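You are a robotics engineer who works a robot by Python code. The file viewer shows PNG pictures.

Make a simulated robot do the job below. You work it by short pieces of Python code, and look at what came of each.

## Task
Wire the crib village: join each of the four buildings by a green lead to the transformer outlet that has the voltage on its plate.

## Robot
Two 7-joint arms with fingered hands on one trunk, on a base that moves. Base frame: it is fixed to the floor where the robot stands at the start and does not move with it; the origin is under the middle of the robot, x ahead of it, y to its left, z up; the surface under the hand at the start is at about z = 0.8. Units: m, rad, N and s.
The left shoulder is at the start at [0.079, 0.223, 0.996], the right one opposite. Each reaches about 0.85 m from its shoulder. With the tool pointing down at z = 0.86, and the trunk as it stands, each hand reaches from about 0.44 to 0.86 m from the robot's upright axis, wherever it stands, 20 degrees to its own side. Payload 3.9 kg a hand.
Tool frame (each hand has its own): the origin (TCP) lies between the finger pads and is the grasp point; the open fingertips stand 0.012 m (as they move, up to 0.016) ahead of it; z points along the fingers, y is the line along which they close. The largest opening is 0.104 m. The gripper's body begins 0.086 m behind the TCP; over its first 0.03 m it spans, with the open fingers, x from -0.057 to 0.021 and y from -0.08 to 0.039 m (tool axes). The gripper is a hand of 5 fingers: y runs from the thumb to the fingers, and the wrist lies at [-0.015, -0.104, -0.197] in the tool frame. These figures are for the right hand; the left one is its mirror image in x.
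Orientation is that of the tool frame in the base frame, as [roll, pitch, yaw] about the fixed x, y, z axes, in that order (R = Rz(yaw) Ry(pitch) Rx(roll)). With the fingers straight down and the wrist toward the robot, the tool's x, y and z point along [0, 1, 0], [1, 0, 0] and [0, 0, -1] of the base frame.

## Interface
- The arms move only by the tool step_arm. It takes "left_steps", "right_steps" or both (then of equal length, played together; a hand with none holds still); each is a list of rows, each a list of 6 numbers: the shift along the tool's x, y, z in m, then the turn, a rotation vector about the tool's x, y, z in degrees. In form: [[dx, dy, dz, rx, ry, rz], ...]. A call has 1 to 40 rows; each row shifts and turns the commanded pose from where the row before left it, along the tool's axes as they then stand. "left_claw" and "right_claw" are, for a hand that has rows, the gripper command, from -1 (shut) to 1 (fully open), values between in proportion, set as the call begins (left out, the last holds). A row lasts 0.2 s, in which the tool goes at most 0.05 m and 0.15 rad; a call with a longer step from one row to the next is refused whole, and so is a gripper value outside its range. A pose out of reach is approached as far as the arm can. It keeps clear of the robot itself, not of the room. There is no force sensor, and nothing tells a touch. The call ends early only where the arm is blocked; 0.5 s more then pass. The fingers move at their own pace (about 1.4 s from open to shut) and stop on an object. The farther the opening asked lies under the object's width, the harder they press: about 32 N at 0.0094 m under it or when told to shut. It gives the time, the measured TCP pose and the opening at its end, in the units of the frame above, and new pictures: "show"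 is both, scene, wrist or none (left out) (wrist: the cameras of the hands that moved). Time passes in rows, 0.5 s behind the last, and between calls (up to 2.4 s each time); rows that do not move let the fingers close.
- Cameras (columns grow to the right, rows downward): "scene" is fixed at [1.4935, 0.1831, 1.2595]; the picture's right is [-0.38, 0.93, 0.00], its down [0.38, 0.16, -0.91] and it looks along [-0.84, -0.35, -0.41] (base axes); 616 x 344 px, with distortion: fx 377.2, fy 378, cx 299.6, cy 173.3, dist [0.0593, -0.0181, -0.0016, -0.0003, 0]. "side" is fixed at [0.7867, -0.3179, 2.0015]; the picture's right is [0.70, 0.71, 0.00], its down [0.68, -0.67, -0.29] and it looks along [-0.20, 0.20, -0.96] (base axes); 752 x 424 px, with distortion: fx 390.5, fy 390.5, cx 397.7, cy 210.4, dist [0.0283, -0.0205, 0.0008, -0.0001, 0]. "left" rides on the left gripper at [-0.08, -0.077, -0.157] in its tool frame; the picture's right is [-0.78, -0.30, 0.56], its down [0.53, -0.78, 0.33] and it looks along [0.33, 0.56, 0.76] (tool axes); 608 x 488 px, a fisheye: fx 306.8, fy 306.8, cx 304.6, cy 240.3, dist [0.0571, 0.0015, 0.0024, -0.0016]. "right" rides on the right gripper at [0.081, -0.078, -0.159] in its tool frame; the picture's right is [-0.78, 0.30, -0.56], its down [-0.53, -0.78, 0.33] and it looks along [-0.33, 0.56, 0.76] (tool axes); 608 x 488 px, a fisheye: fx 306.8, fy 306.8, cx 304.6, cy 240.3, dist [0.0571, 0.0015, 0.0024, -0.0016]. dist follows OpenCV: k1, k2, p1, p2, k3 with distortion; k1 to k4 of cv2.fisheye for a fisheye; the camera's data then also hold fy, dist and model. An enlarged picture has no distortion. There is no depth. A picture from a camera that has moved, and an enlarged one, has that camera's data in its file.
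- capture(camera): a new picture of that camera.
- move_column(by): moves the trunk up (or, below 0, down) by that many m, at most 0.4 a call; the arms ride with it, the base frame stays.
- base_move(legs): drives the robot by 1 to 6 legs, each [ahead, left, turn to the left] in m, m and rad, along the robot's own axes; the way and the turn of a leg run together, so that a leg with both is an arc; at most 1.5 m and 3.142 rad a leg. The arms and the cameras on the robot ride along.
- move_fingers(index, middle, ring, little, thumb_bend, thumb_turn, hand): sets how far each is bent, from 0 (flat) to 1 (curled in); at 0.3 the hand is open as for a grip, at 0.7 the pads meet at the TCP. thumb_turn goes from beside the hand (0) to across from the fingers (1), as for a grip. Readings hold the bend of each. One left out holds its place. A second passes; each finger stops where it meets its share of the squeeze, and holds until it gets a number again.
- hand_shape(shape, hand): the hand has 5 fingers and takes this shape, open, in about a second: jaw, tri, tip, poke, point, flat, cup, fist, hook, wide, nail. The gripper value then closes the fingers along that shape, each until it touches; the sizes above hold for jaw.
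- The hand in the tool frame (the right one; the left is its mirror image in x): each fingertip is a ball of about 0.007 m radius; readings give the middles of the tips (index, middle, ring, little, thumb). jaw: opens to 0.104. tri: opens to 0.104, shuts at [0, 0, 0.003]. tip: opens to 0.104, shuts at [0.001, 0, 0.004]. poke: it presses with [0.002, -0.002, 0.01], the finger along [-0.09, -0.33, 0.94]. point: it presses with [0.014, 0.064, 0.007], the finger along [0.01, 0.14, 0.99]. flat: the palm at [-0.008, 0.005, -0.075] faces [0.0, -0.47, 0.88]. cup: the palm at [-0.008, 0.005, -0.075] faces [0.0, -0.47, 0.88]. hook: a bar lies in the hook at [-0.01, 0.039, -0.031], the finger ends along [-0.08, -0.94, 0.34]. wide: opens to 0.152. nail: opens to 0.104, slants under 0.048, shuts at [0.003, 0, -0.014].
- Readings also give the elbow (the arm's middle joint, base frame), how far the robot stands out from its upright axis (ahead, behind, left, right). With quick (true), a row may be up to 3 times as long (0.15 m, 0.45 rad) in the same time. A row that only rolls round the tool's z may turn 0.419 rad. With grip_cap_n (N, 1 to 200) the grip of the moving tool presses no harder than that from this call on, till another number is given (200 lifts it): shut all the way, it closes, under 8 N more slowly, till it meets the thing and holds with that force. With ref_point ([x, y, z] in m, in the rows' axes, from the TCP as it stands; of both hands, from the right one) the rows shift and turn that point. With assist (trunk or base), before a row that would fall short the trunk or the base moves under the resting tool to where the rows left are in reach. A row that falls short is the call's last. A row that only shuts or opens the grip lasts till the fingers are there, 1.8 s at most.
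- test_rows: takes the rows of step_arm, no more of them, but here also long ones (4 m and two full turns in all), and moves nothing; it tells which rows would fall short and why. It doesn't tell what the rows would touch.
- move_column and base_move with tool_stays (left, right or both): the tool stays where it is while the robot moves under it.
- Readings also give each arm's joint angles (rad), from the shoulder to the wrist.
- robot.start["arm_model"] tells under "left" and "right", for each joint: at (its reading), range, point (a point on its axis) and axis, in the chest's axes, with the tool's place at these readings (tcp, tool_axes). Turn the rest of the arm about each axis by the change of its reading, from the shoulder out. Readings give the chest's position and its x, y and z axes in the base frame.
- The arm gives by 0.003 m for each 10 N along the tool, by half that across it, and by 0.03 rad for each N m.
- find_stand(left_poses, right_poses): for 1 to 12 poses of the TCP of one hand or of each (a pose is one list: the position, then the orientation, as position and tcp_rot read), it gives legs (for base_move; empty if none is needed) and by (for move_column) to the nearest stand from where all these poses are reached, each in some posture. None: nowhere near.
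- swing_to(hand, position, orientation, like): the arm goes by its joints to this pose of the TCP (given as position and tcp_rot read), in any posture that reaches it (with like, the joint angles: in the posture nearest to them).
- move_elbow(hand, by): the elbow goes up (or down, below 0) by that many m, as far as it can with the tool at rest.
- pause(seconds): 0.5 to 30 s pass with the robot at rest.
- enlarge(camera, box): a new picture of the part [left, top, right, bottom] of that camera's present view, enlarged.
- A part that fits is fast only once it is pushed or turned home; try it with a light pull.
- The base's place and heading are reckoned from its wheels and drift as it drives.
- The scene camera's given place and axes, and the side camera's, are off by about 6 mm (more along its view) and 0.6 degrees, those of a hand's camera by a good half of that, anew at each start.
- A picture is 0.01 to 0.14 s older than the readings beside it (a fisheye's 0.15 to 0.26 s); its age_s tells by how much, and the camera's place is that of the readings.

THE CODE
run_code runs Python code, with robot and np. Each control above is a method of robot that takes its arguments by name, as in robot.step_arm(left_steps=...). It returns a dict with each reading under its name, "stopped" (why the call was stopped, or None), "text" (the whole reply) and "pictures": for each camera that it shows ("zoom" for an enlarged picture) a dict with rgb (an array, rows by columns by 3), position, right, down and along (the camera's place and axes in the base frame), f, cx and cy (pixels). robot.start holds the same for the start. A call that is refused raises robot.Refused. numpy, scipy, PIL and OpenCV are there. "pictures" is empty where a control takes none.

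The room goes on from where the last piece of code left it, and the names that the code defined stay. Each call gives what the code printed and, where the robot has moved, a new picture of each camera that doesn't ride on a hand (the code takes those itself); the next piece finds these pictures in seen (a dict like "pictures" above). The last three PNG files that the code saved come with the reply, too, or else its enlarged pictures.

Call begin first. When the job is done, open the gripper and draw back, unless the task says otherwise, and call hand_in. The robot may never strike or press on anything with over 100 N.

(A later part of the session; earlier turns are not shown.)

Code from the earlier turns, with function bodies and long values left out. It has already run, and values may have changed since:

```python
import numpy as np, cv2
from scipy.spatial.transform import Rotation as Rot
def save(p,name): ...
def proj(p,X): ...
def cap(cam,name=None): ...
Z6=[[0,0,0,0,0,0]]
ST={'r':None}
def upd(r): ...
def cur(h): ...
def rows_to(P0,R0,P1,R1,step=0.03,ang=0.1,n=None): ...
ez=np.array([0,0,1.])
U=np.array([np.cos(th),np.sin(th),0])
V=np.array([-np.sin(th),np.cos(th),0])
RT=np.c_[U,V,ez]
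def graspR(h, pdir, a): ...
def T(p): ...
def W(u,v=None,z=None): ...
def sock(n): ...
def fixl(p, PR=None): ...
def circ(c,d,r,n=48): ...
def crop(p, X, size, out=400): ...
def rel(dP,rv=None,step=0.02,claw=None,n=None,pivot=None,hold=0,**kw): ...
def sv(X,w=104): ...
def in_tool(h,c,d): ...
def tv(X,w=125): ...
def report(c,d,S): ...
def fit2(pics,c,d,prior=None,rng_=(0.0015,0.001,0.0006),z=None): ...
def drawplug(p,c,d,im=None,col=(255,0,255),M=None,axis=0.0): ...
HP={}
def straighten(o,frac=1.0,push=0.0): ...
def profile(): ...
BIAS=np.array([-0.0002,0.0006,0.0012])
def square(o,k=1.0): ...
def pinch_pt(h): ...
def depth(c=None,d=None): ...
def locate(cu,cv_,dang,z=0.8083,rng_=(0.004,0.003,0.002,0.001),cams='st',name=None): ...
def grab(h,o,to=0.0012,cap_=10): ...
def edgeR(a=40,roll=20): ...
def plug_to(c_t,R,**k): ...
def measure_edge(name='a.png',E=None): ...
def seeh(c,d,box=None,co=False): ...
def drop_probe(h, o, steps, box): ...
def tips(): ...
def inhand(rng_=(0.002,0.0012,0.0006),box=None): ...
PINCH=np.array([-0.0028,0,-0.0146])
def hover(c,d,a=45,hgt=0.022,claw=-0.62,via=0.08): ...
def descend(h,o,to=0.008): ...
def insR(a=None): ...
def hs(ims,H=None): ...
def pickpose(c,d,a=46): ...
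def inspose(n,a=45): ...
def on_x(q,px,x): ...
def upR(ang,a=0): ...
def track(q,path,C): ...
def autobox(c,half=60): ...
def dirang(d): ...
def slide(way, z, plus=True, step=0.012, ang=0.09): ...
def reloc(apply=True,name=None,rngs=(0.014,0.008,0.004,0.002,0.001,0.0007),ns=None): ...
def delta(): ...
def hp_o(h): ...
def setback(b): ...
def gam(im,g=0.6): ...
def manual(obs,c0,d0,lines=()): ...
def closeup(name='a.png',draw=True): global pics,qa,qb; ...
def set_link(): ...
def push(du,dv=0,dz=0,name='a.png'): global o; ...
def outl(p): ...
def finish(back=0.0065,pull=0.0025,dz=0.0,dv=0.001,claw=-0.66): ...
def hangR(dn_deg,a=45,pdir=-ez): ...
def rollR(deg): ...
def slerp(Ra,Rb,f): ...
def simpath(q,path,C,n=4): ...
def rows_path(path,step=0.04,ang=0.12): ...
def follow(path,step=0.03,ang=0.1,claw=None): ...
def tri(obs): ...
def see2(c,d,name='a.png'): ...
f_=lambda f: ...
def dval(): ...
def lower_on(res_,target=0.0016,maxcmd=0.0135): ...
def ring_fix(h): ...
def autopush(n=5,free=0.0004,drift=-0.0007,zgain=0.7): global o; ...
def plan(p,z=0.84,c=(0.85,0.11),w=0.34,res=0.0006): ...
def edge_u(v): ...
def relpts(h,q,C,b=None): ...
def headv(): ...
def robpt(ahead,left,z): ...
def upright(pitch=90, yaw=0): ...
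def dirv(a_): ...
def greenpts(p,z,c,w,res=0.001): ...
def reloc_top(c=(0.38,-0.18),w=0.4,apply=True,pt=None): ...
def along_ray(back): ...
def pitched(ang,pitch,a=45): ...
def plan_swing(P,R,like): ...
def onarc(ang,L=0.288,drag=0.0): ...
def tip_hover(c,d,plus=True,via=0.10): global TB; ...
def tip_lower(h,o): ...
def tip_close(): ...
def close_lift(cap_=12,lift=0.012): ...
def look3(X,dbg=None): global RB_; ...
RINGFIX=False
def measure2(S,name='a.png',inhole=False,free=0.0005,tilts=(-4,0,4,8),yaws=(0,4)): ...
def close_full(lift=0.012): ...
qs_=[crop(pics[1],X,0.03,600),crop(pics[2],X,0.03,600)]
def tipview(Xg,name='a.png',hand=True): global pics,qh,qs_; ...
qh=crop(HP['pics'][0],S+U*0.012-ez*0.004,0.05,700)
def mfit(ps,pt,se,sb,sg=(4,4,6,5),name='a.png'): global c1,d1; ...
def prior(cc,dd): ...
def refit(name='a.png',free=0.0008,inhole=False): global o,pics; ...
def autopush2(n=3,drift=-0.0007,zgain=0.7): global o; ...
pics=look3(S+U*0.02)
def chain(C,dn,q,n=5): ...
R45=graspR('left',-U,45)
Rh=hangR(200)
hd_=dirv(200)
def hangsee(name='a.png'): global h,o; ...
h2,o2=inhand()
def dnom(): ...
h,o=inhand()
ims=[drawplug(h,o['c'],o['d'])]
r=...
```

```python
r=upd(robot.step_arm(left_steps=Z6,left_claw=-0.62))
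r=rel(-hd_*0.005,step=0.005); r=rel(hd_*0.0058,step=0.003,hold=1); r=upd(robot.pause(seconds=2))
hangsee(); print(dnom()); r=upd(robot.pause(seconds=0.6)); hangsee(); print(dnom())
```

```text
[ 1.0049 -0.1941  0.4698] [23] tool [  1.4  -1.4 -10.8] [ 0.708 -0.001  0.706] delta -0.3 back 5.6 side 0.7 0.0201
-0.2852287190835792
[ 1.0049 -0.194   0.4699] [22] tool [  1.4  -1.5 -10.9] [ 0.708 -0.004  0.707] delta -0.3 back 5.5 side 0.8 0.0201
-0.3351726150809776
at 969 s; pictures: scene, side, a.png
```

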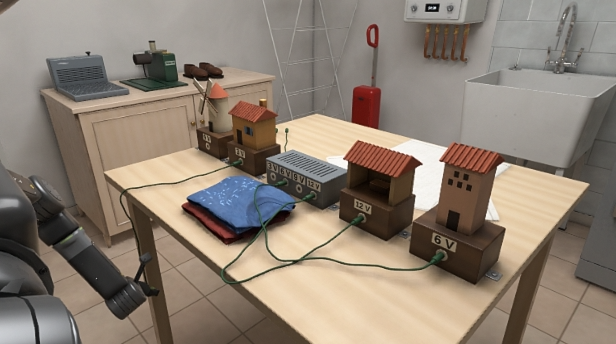

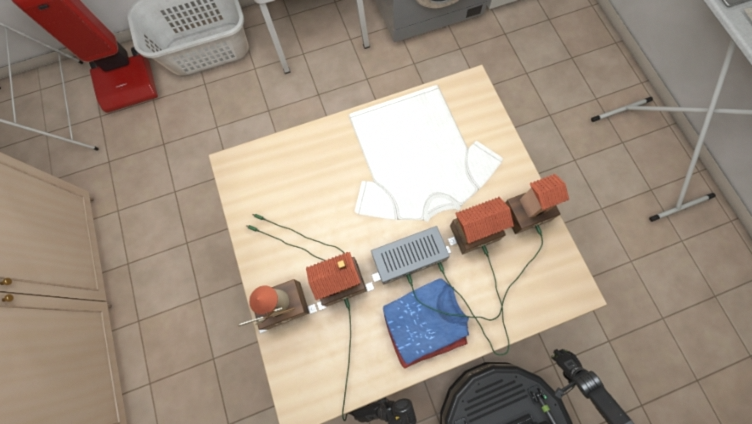

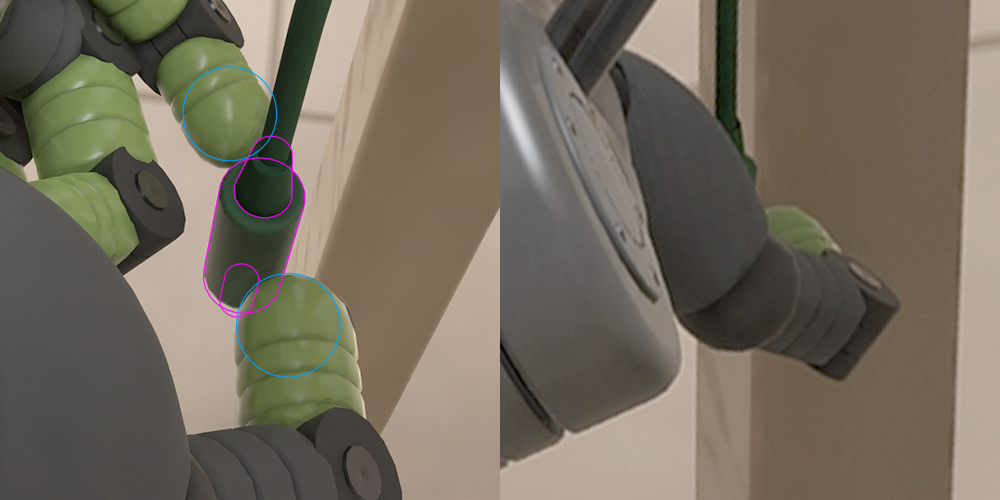

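```python
r=upd(robot.step_arm(left_steps=Z6,left_claw=-1,grip_cap_n=5)); r=upd(robot.pause(seconds=0.6)); 
h,o=inhand(); print(delta(),dnom(),np.array(r['left_fingertips'])[[0,4]].tolist()); ims=[drawplug(h,o['c'],o['d'])]
r=upd(robot.step_arm(left_steps=Z6,left_claw=-1,grip_cap_n=200))
for t_ in (0.5,4):
    r=upd(robot.pause(seconds=t_)); h3,o3=inhand(); print(delta(),dnom(),np.array(r['left_fingertips'])[[0,4]].tolist()); ims.append(drawplug(h3,o['c'],o['d']))
save(hs([gam(i,0.7) for i in ims],500),'b.png')
```

```text
in hand [ 1.8 -1.1 -9.1] [ 0.687 -0.006  0.726] a 47 delta 0.2 sep 23.7 [16] w 0.0074
delta 0.2 back 7.7 side 0.0 0.43537418130195893 [[-0.004, 0.0107, -0.0133], [-0.0027, -0.0128, -0.0163]]
in hand [  2.3  -1.6 -12. ] [0.707 0.002 0.707] a 45 delta -2.7 sep 19.8 [12] w 0.0046
delta -2.7 back 6.0 side -0.4 -1.75269293022792 [[-0.0049, 0.0078, -0.0128], [-0.0029, -0.0117, -0.0159]]
in hand [  2.   -1.6 -10.6] [ 0.702 -0.006  0.712] a 45 delta -3.0 sep 20.4 [13] w 0.0047
delta -3.0 back 8.9 side -0.1 -0.6282497242529147 [[-0.0084, 0.0082, -0.0134], [-0.0045, -0.0116, -0.0164]]
at 976 s; pictures: scene, side, b.png
```

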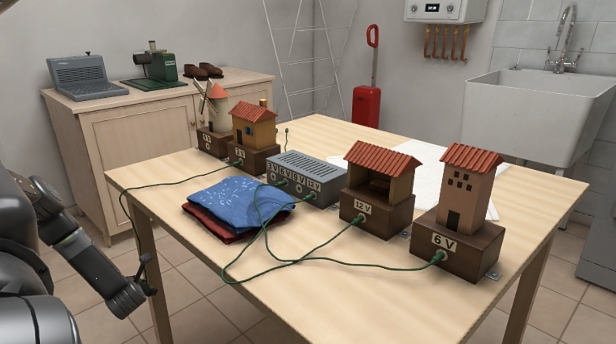

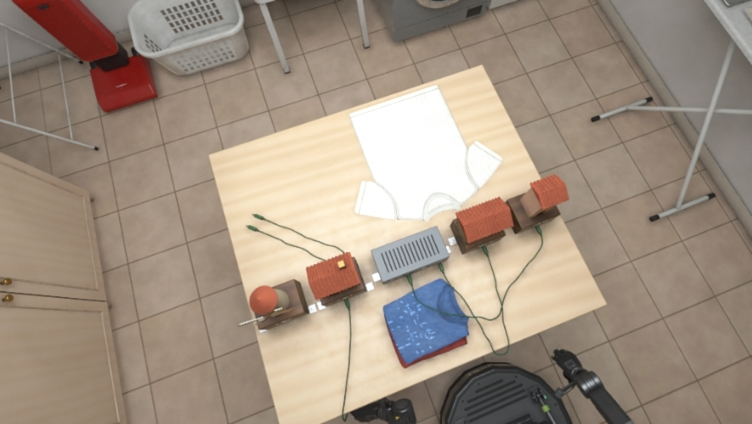

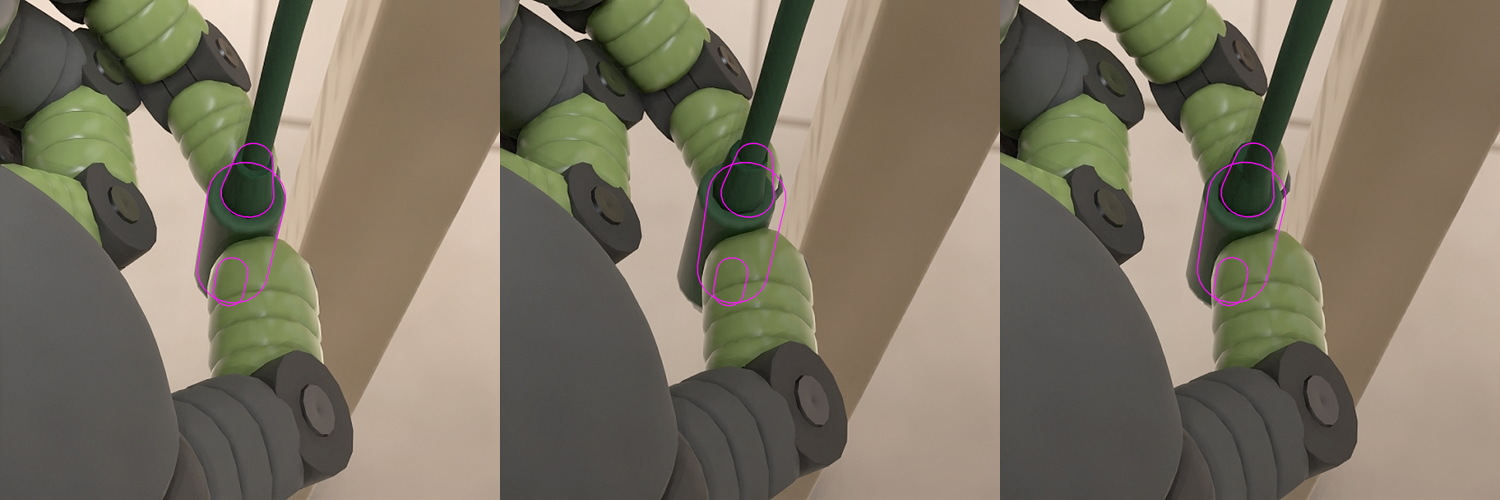

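```python
ims=[drawplug(h3,o3['c'],o3['d'])]; oref=o3
for t_ in (5,8):
    r=upd(robot.pause(seconds=t_)); h3,o3=inhand(); print(delta(),dnom(),np.array(r['left_fingertips'])[[0,4]].tolist()); ims.append(drawplug(h3,oref['c'],oref['d']))
save(hs([gam(i,0.7) for i in ims],500),'b.png')
```

```text
in hand [  1.7  -1.6 -10.7] [0.657 0.007 0.754] a 49 delta -2.4 sep 19.3 [14] w 0.0046
delta -2.4 back 7.1 side -0.6 -0.8175728348051734 [[-0.0045, 0.0075, -0.014], [-0.005, -0.0118, -0.015]]
in hand [  2.4  -1.9 -12.3] [ 0.715 -0.013  0.699] a 44 delta -2.3 sep 19.4 [11] w 0.0051
delta -2.3 back 6.5 side -0.2 -2.032822545837634 [[-0.0045, 0.0075, -0.014], [-0.0032, -0.0117, -0.0164]]
at 989 s; pictures: scene, side, b.png
```

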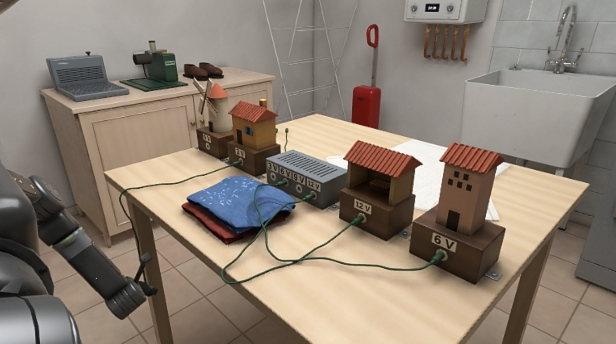

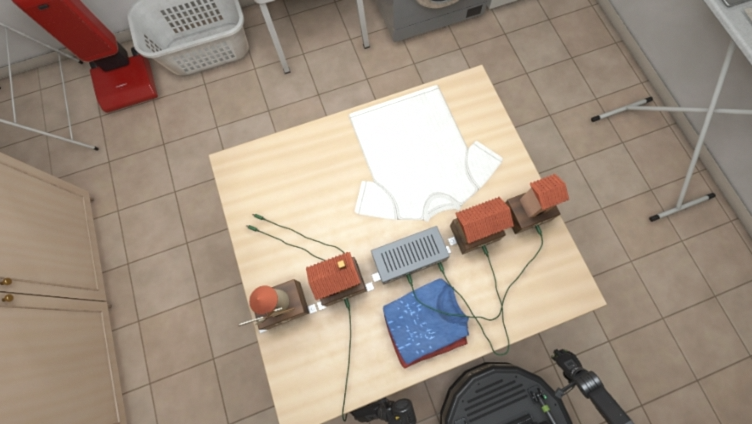

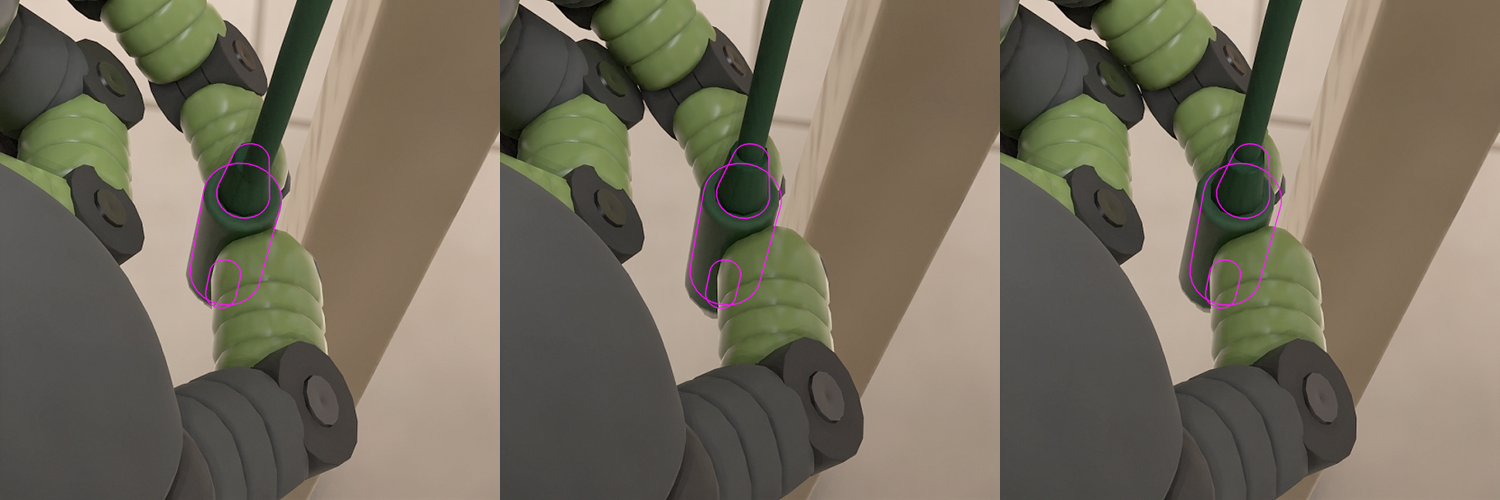

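```python
r=upd(robot.step_arm(left_steps=Z6,left_claw=-0.62))
r=rel(-hd_*0.006,step=0.005); r=rel(hd_*0.005,step=0.003,hold=1); r=upd(robot.pause(seconds=2.5))
hangsee(); print(dnom()); r=upd(robot.pause(seconds=0.6)); hangsee(); print(dnom())
if 0.2<dnom()<1.2:
    r=upd(robot.step_arm(left_steps=Z6,left_claw=-1,grip_cap_n=5)); r=upd(robot.pause(seconds=0.6)); 
    h,o=inhand(); print(delta(),dnom(),np.array(r['left_fingertips'])[[0,4]].tolist()); ims=[drawplug(h,o['c'],o['d'])]
    r=upd(robot.step_arm(left_steps=Z6,left_claw=-1,grip_cap_n=200))
    for t_ in (0.5,2):
        r=upd(robot.pause(seconds=t_)); h3,o3=inhand(); print(delta(),dnom(),np.array(r['left_fingertips'])[[0,4]].tolist()); ims.append(drawplug(h3,o['c'],o['d']))
    save(hs([gam(i,0.7) for i in ims],500),'b.png')
```

```text
[ 1.006  -0.194   0.4699] [24] tool [ 0.9 -0.5 -9.7] [ 0.709 -0.003  0.706] delta 1.1 back 6.0 side 0.6 0.0204
0.8693973517721931
[ 1.006  -0.194   0.4699] [24] tool [ 0.9 -0.5 -9.8] [ 0.709 -0.003  0.706] delta 1.1 back 6.0 side 0.6 0.0204
0.8575023558902879
in hand [ 0.9 -1.5 -8.2] [ 0.699 -0.039  0.714] a 46 delta 1.5 sep 22.5 [16] w 0.007
delta 1.5 back 6.6 side -0.2 1.8746856884946341 [[-0.0025, 0.0095, -0.0128], [-0.0029, -0.0129, -0.0151]]
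in hand [ 0.8 -0.9 -7.1] [ 0.697 -0.048  0.715] a 46 delta 1.9 sep 22.1 [17] w 0.0051
delta 1.9 back 7.7 side -0.2 2.596508322334302 [[-0.0035, 0.0098, -0.0127], [-0.0028, -0.0121, -0.0153]]
in hand [ 1.  -0.8 -6.9] [ 0.697 -0.052  0.715] a 46 delta 2.0 sep 22.1 [18] w 0.0051
delta 2.0 back 8.0 side -0.4 2.7007989850552026 [[-0.0035, 0.0098, -0.0127], [-0.0028, -0.0121, -0.0153]]
at 1001 s; pictures: scene, side, a.png, b.png
```

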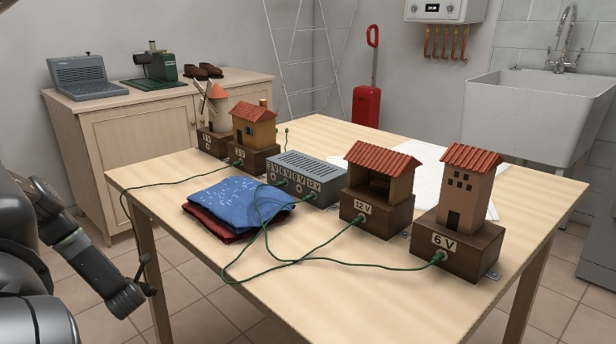

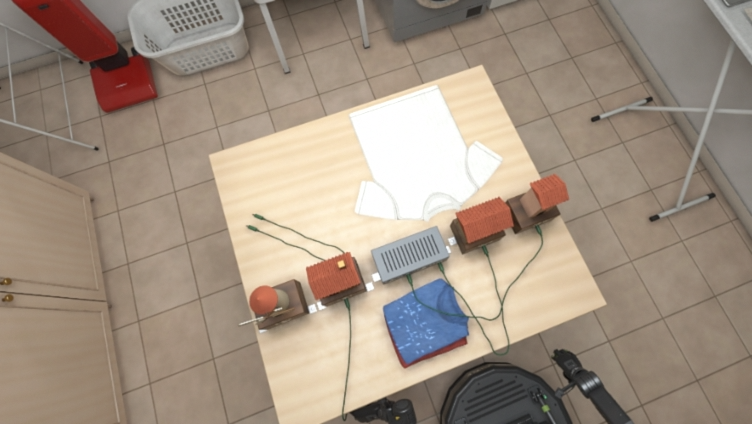

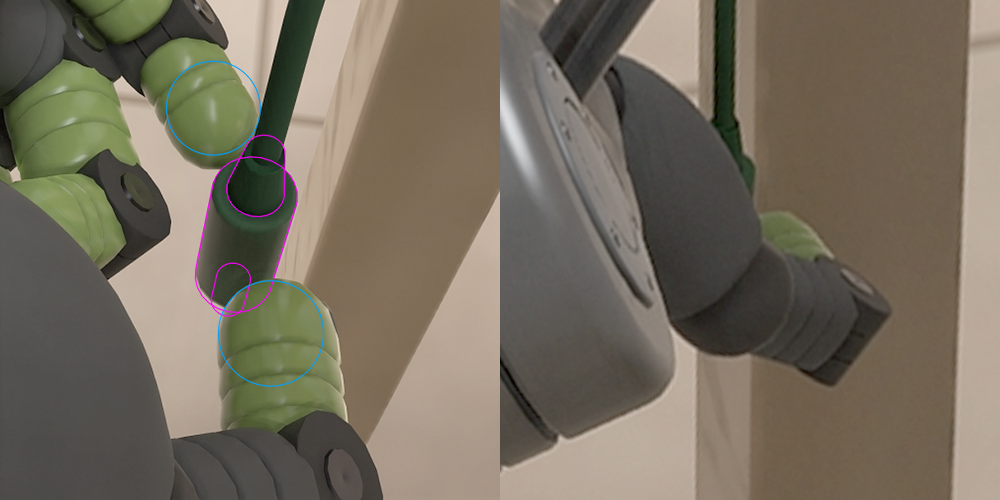

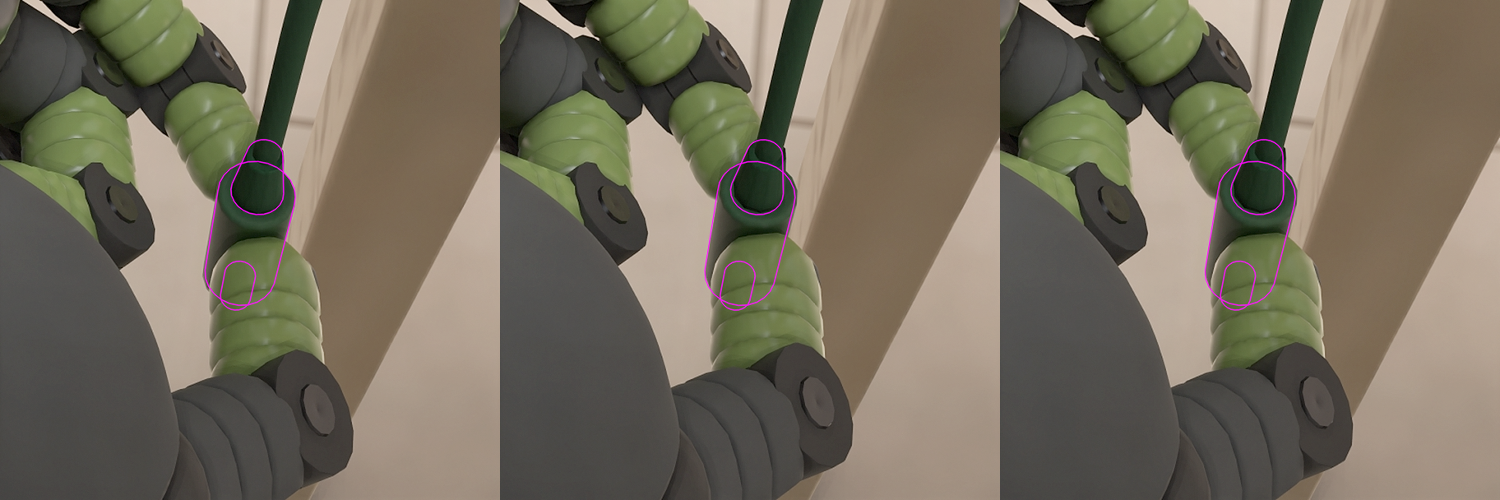

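```python
setback(0.006)
up_=[((1.075,-0.168,0.53),Rh),((1.11,-0.15,0.68),slerp(R45,Rh,0.75)),((1.10,-0.12,0.86),slerp(R45,Rh,0.3))]
ok=follow(up_,step=0.045,ang=0.13)
h=fixl(cap('left')); p1=sv(W(1.05,-0.15,0.8),260)
save(hs([h,p1],488),'a.png')
```

```text
(1.075, -0.168, 0.53) err 1.6 [0.745, 1.052, -1.829, 1.787, -0.023, -1.587, -2.55] elbow [ 1.24 -0.2   0.89] w 0.005
(1.11, -0.15, 0.68) err 0.9 [0.902, 1.543, -1.532, 2.382, 0.592, -1.482, -2.393] elbow [ 1.32 -0.25  1.03] w 0.0046
(1.1, -0.12, 0.86) err 0.9 [1.365, 2.037, -1.223, 2.279, 2.03, -1.213, -2.368] elbow [ 1.45 -0.22  1.1 ] w 0.0045
at 1007 s; pictures: scene, side, a.png
```

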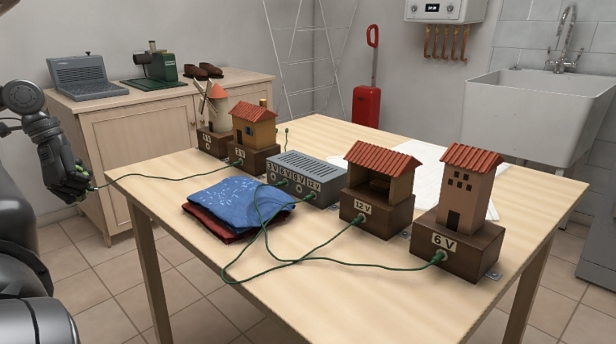

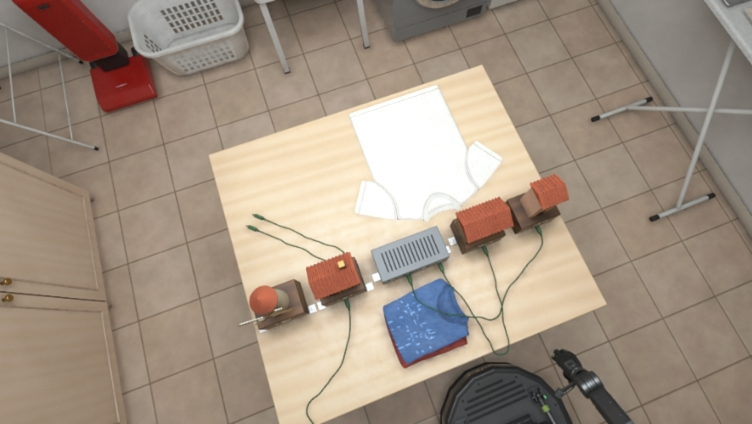

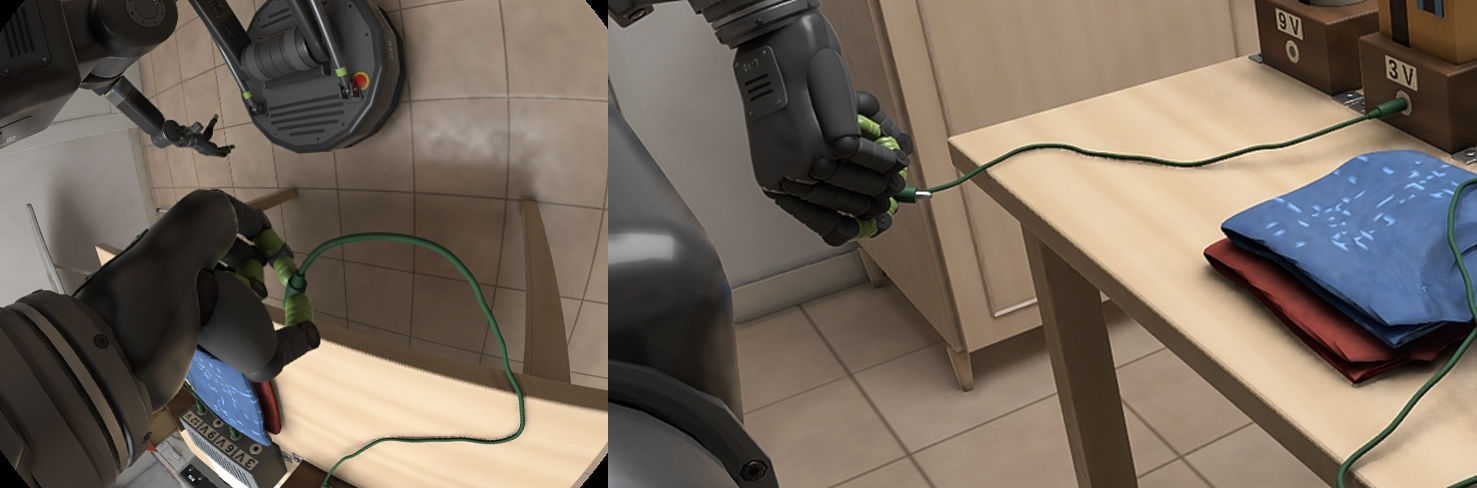

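```python
S=sock('T3'); RINGFIX_=RINGFIX; print(RINGFIX)
Ri=insR(45); Pg=S+U*0.030+ez*0.05-RT@BIAS-Ri@HP['c']
ok=follow([((1.0,-0.03,0.93),R45),((0.80,0.055,0.915),Ri),(tuple(T(Pg).round(4)),Ri)],step=0.04,ang=0.13)
h,o=inhand(); print(delta())
p1=sv(S+U*0.06+ez*0.02,130); p2=tv(S+U*0.1,160)
save(hs([drawplug(h,o['c'],o['d']),p1,p2],420),'a.png')
```

```text
False
(1.0, -0.03, 0.93) err 2.7 [1.4, 1.888, -1.157, 2.299, 2.229, -0.7, -1.676] elbow [ 1.41 -0.24  1.08] w 0.0044
(0.8, 0.055, 0.915) err 3.8 [1.44, 1.101, -1.124, 1.792, 1.67, -0.817, -1.26] elbow [ 1.18 -0.21  1.01] w 0.0048
(np.float64(0.7391), np.float64(0.0601), np.float64(0.874)) err 2.3 [1.395, 0.944, -1.127, 1.55, 1.684, -0.796, -1.415] elbow [ 1.14 -0.18  0.98] w 0.0048
in hand [ 0.5 -2.1 -9.1] [ 0.789 -0.013  0.614] a 38 delta 1.7 sep 21.5 [28] w 0.0048
delta 1.7 back 5.6 side 0.1
at 1012 s; pictures: scene, side, a.png
```

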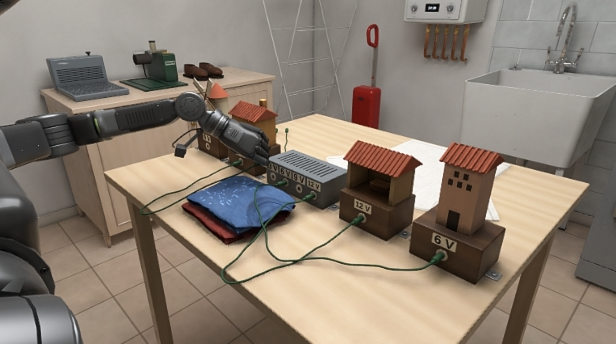

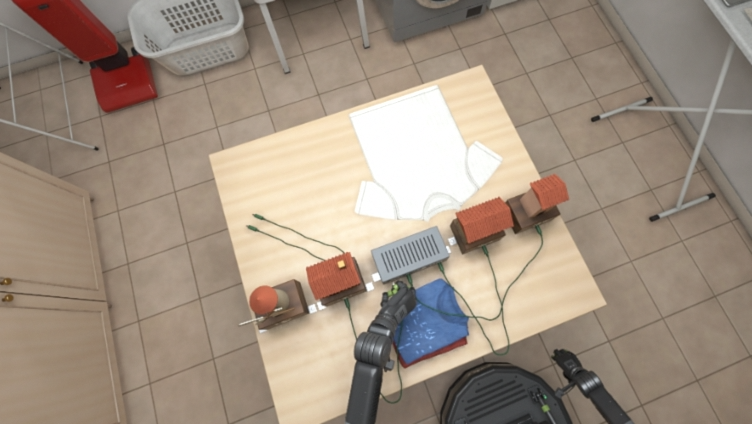

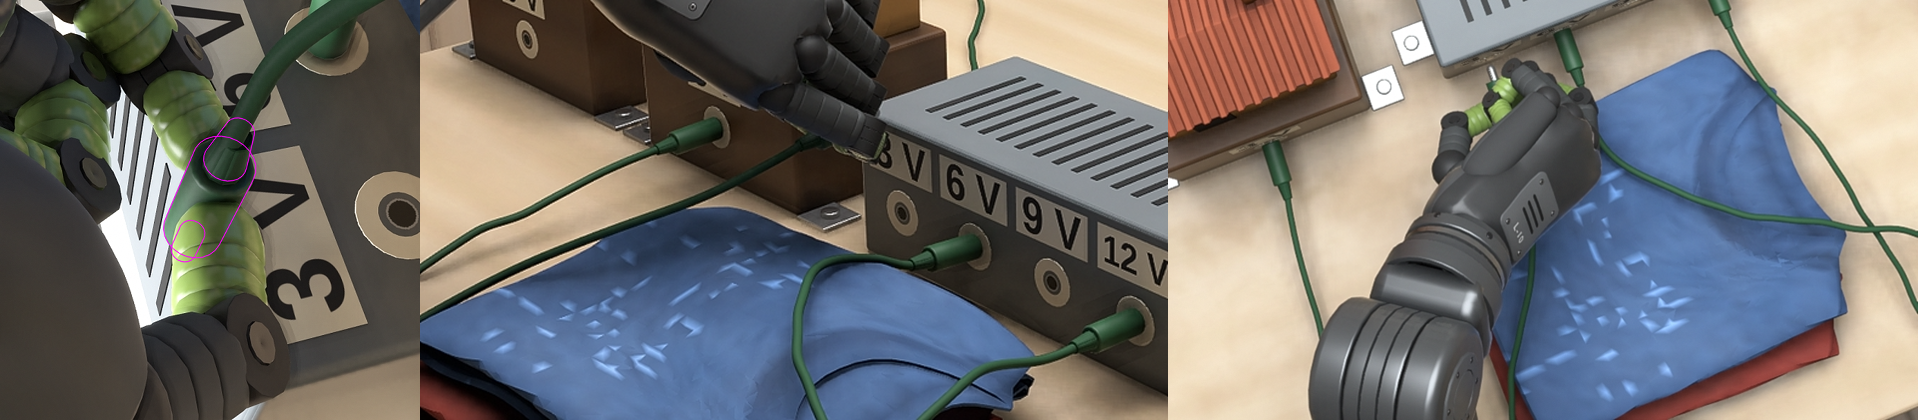

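```python
setback(0.006)
Ri=graspR('left',-U,44); tipT=HP['c']+HP['d']*0.022
Pg=S+U*0.006+ez*0.004-RT@BIAS-Ri@tipT; P0,R0=cur('left')
r=upd(robot.step_arm(left_steps=rows_to(P0,R0,Pg,Ri,0.01,0.08)+Z6*2)); print(T(cur('left')[0]),T(Pg),r['left_grip_width'],r['stopped'])
h,o=inhand(); setback(0.006); tipview(S+U*0.005)
p1=sv(S+U*0.03+ez*0.01,80); p2=tv(S+U*0.04,80); save(hs([p1,p2],420),'b.png')
```

```text
[0.7378 0.0634 0.8255] [0.7375 0.0618 0.8243] 0.0061 None
in hand [ 2.4 -2.1 -9. ] [ 0.683 -0.078  0.726] a 47 delta -1.2 sep 19.8 [17] w 0.0061
reg shift [ 0.4  0.7 -0.5] rot [-0.04 -0.02 -0.02] n [204, 0] inl 203 med 0.23
tip rel socket (u,v,z) mm [8.8  1.33 2.21]  yaw 4.2 pitch -2.7
w 0.0061 tcp [738.3  64.8 825.8] [[-0.0052, 0.0076, -0.0147], [-0.0041, -0.0122, -0.0146]] delta -1.2 back 6.0 side -0.5
at 1016 s; pictures: scene, side, a.png, b.png
```

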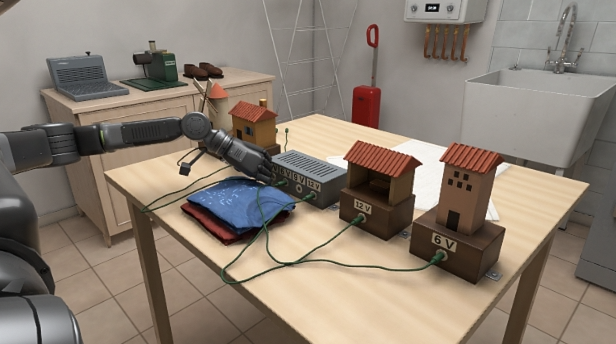

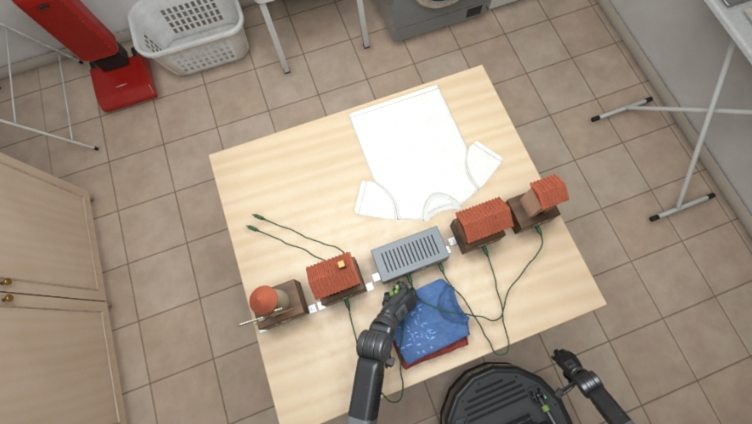

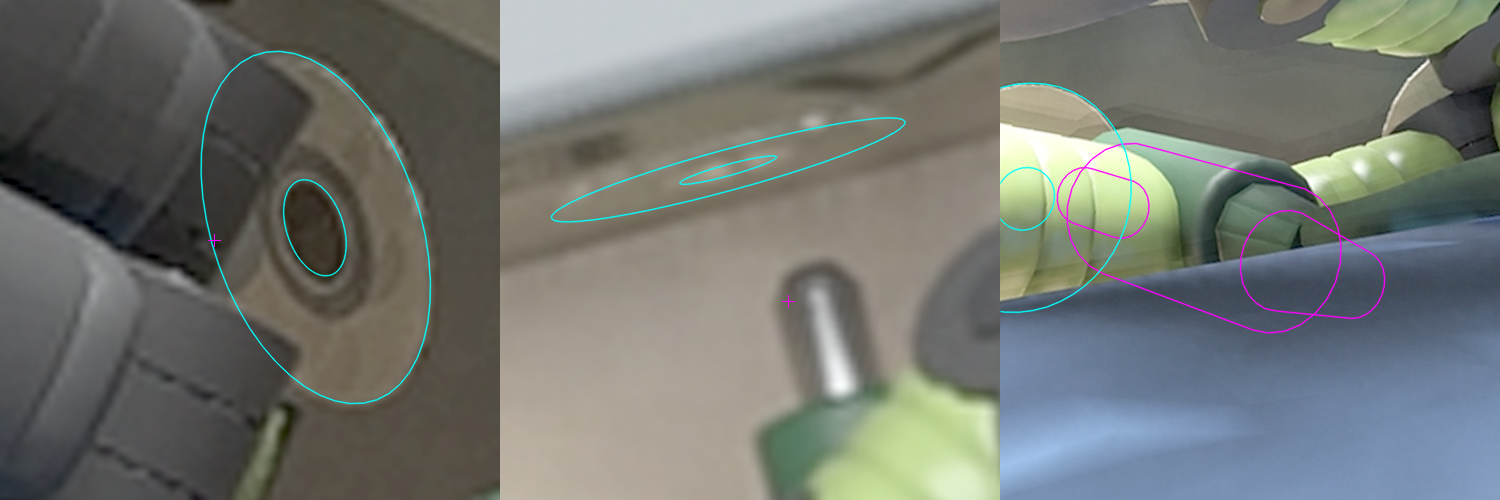

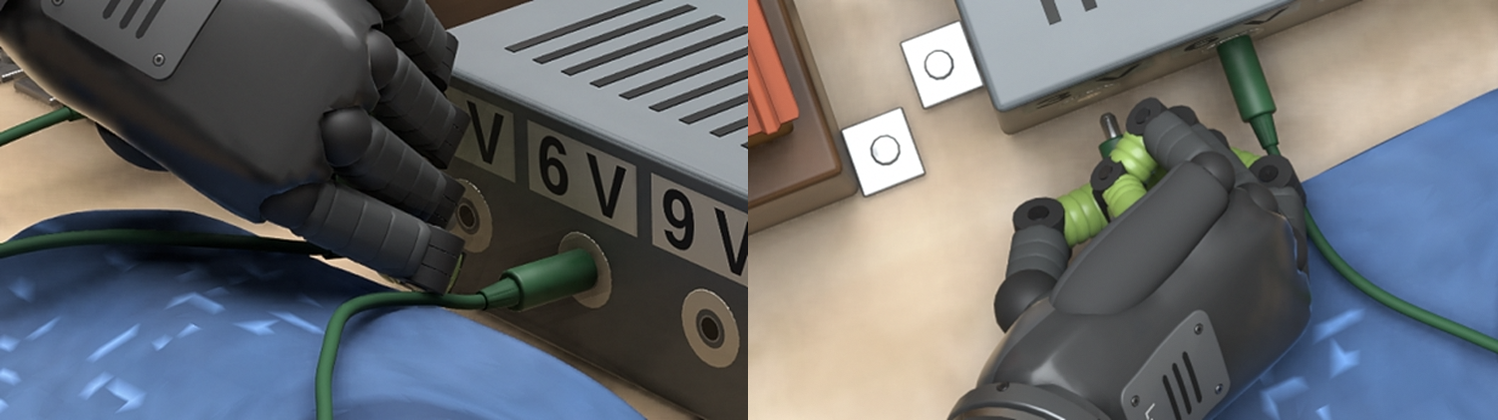

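```python
Pt,Rt=pics[0]['tool']; c_,d_=Pt+Rt@HP['c'],Rt@HP['d']
c1,d1=manual([(qs_[1],0.022,(317,263),3),(qs_[1],0.013,(338,408),5),(qh,-0.013,(262,222),6),(qh,-0.0235,(335,238),10)],c_,d_,lines=[(qh,(140,131),0.0059,0.0002),(qh,(270,162),0.0059,0.0002)])
report(c1,d1,S)
o=fit2(pics,c1,d1,prior=lambda cc,dd:np.r_[(cc-c1)/0.001,(dd-d1)/0.04],rng_=(0.001,0.0006),free=0.0004); report(o['c'],o['d'],S); print(o['n'],o['med'],o['sh'])
def ov(c,d,name='a.png',X=None):
    X=c+d*0.016 if X is None else X
    q=crop(pics[1],c,0.06,450); q['rgb']=gam(q['rgb'],0.6)
    q2=crop(pics[2],X,0.03,450); q2['rgb']=gam(q2['rgb'],0.8); q3=crop(pics[0],c-d*0.004,0.04,450); q3['rgb']=gam(q3['rgb'],0.6); ims=[]
    for k in (q,q2,q3):
        im=drawplug(k,c,d)
        for r_ in (0.003,0.011): cv2.polylines(im,[np.round(proj(k,circ(S,U,r_))*8).astype(np.int32)],True,(0,255,255),1,cv2.LINE_AA,3)
        ims.append(im)
    save(np.vstack([np.hstack([k['rgb'] for k in (q,q2,q3)]),np.hstack(ims)]),name); return q,q2,q3
qq=ov(o['c'],o['d']); print(in_tool(pics[0],o['c'],o['d']))
```

```text
res [-1.1  0.2  2.3 -0.3 -0.5  1.9 -1.3  1.3  0.1 -1.3 -0.3  0.1  0.2]
tip rel socket (u,v,z) mm [7.07 3.42 2.27]  yaw -1.3 pitch -5.7
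tip rel socket (u,v,z) mm [7.16 3.02 2.83]  yaw -0.0 pitch -5.3
[21, 2, 14] 0.14765378121843395 [-0.      0.0001  0.0002]
(array([ 0.0027, -0.0018, -0.0111]), array([ 0.6511, -0.0047,  0.7589]))
at 1016 s; pictures: a.png
```

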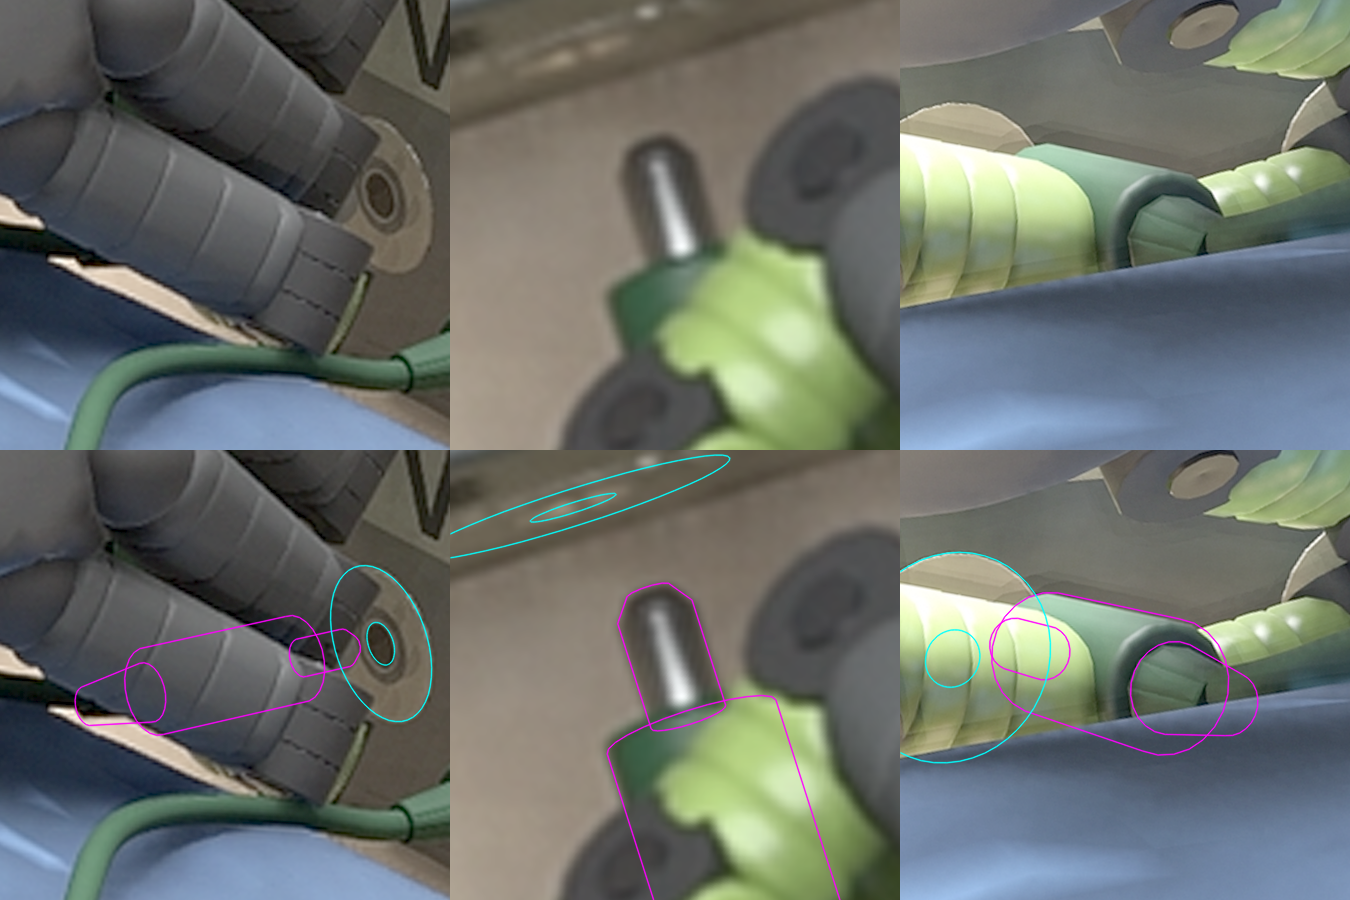

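```python
HP['c'],HP['d']=in_tool(o['pics'][0],o['c'],o['d'])
def refit(name='a.png',free=0.0005,inhole=False,tilts=(-4,0,3)):
    global o,pics,qq
    pics=look3(S+U*0.02); Pt,Rt=pics[0]['tool']; best=None; pv=HP['c']-HP['d']*0.006
    for tl in tilts:
      for du,dv in ((0,-0.0007),(0,0.0007),(-0.001,0),(0.001,0)):
        Ry=Rot.from_rotvec([0,np.radians(tl),0]).as_matrix(); c_,d_=Pt+Rt@(pv+Ry@(HP['c']-pv)),Rt@Ry@HP['d']
        def prior(cc,dd):
            r=[(cc-c_)/0.002,(dd-d_)/0.06]
            if inhole: m=cc+dd*(((S-cc)@U)/(dd@U))-S; r.append([m@V/0.0005,m[2]/0.0004])
            return np.concatenate(r)
        k=fit2(pics,c_+U*du+V*dv,d_,prior=prior,rng_=(0.0015,0.001,0.0006),free=free); sc=k['n'][0]+1.5*(k['n'][1]*0.3+k['n'][2])-6*k['med']
        if best is None or sc>best[0]: best=(sc,k)
    o=best[1]; o['e']=report(o['c'],o['d'],S); HP['c'],HP['d']=in_tool(o['pics'][0],o['c'],o['d']); HP['pics']=pics
    print(o['n'],'med %.2f'%o['med'],'cam',(o['sh']@RT*1000).round(1),'in tool',(HP['c']*1000).round(1),HP['d'].round(3),'w',ST['r']['left_grip_width'],delta(),'tcp',(T(Pt)*1000).round(1))
    if name: qq=ov(o['c'],o['d'],name)
    return o
r=rel(-U*0.005-V*0.0035-ez*0.0015,step=0.002,hold=1)
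o=refit()
```

```text
reg shift [ 0.4  1.1 -0.4] rot [-0.01 -0.01 -0.01] n [208, 0] inl 201 med 0.28
tip rel socket (u,v,z) mm [2.52 0.18 1.07]  yaw -0.8 pitch -6.9
[18, 3, 13] med 0.18 cam [0.1 0.4 0.4] in tool [  2.7  -1.9 -11. ] [0.629 0.007 0.777] w 0.0053 delta -2.7 back 5.6 side 0.4 tcp [733.6  61.4 824.3]
at 1017 s; pictures: scene, side, a.png
```

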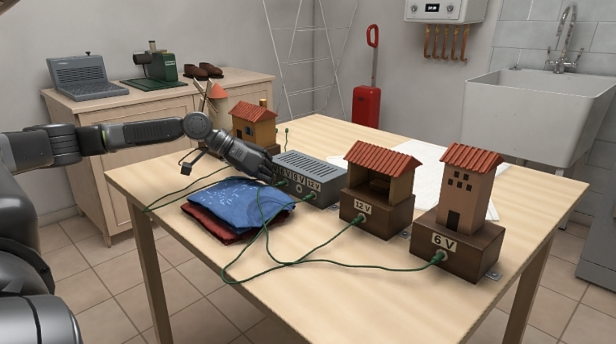

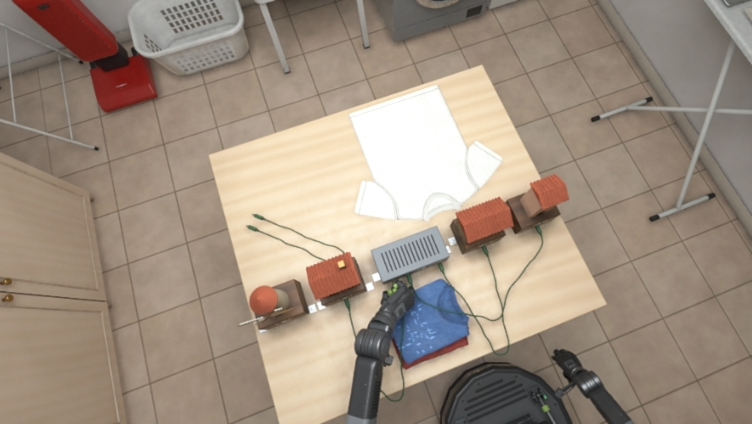

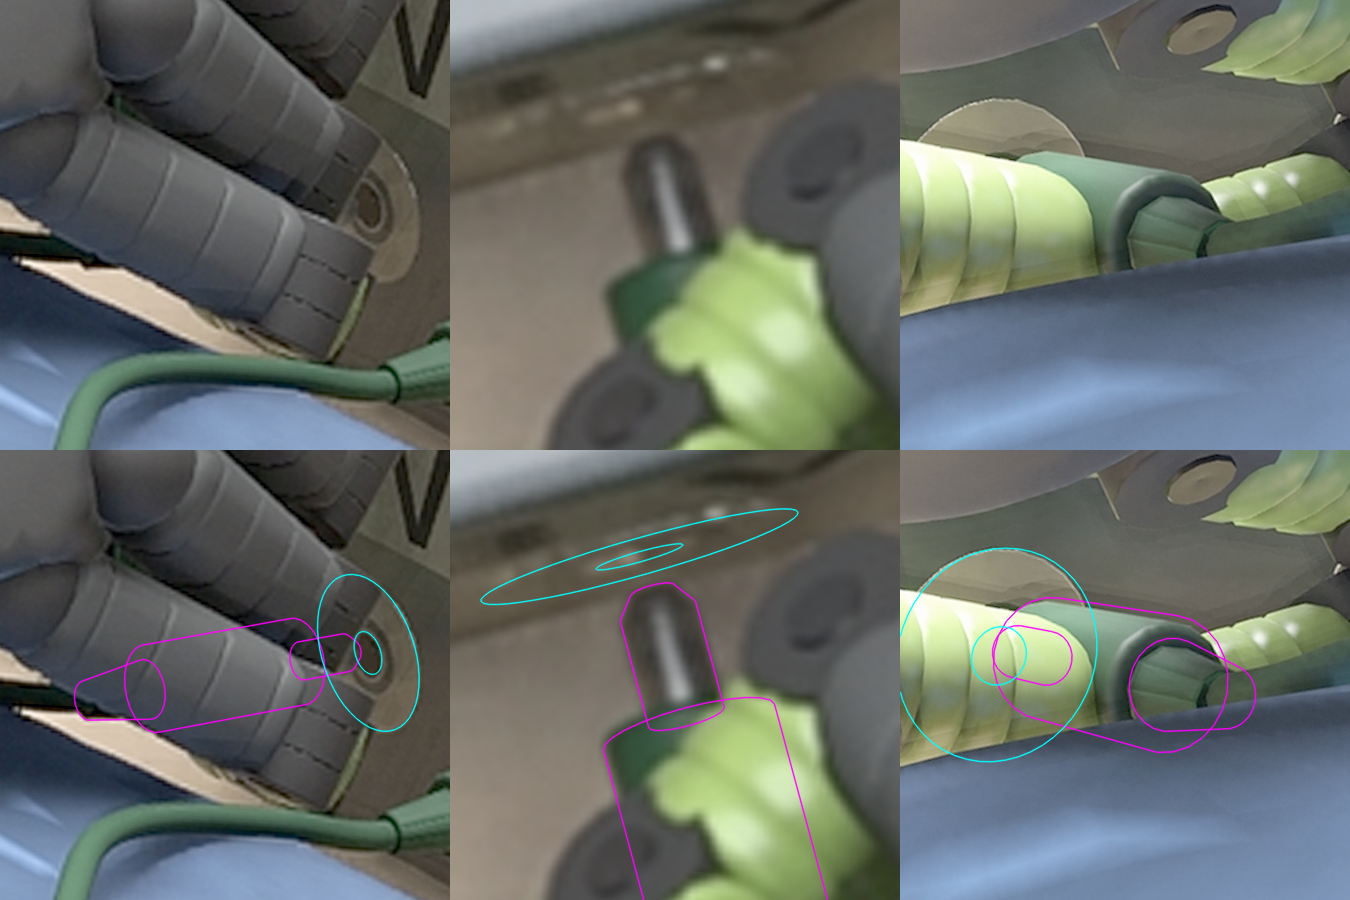

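```python
r=rel(-U*0.0045-V*0.0009-ez*0.0004,step=0.001,hold=1)
o=refit()
```

```text
reg shift [ 0.3  0.6 -0. ] rot [ 0.01 -0.    0.02] n [225, 0] inl 221 med 0.26
tip rel socket (u,v,z) mm [-1.6   0.17 -1.31]  yaw -1.2 pitch -9.8
[19, 2, 8] med 0.21 cam [ 0.5  0.4 -1.2] in tool [  4.2  -1.1 -11.6] [0.589 0.013 0.808] w 0.0052 delta -3.8 back 6.9 side -0.1 tcp [729.6  60.5 823.1]
at 1021 s; pictures: scene, side, a.png
```

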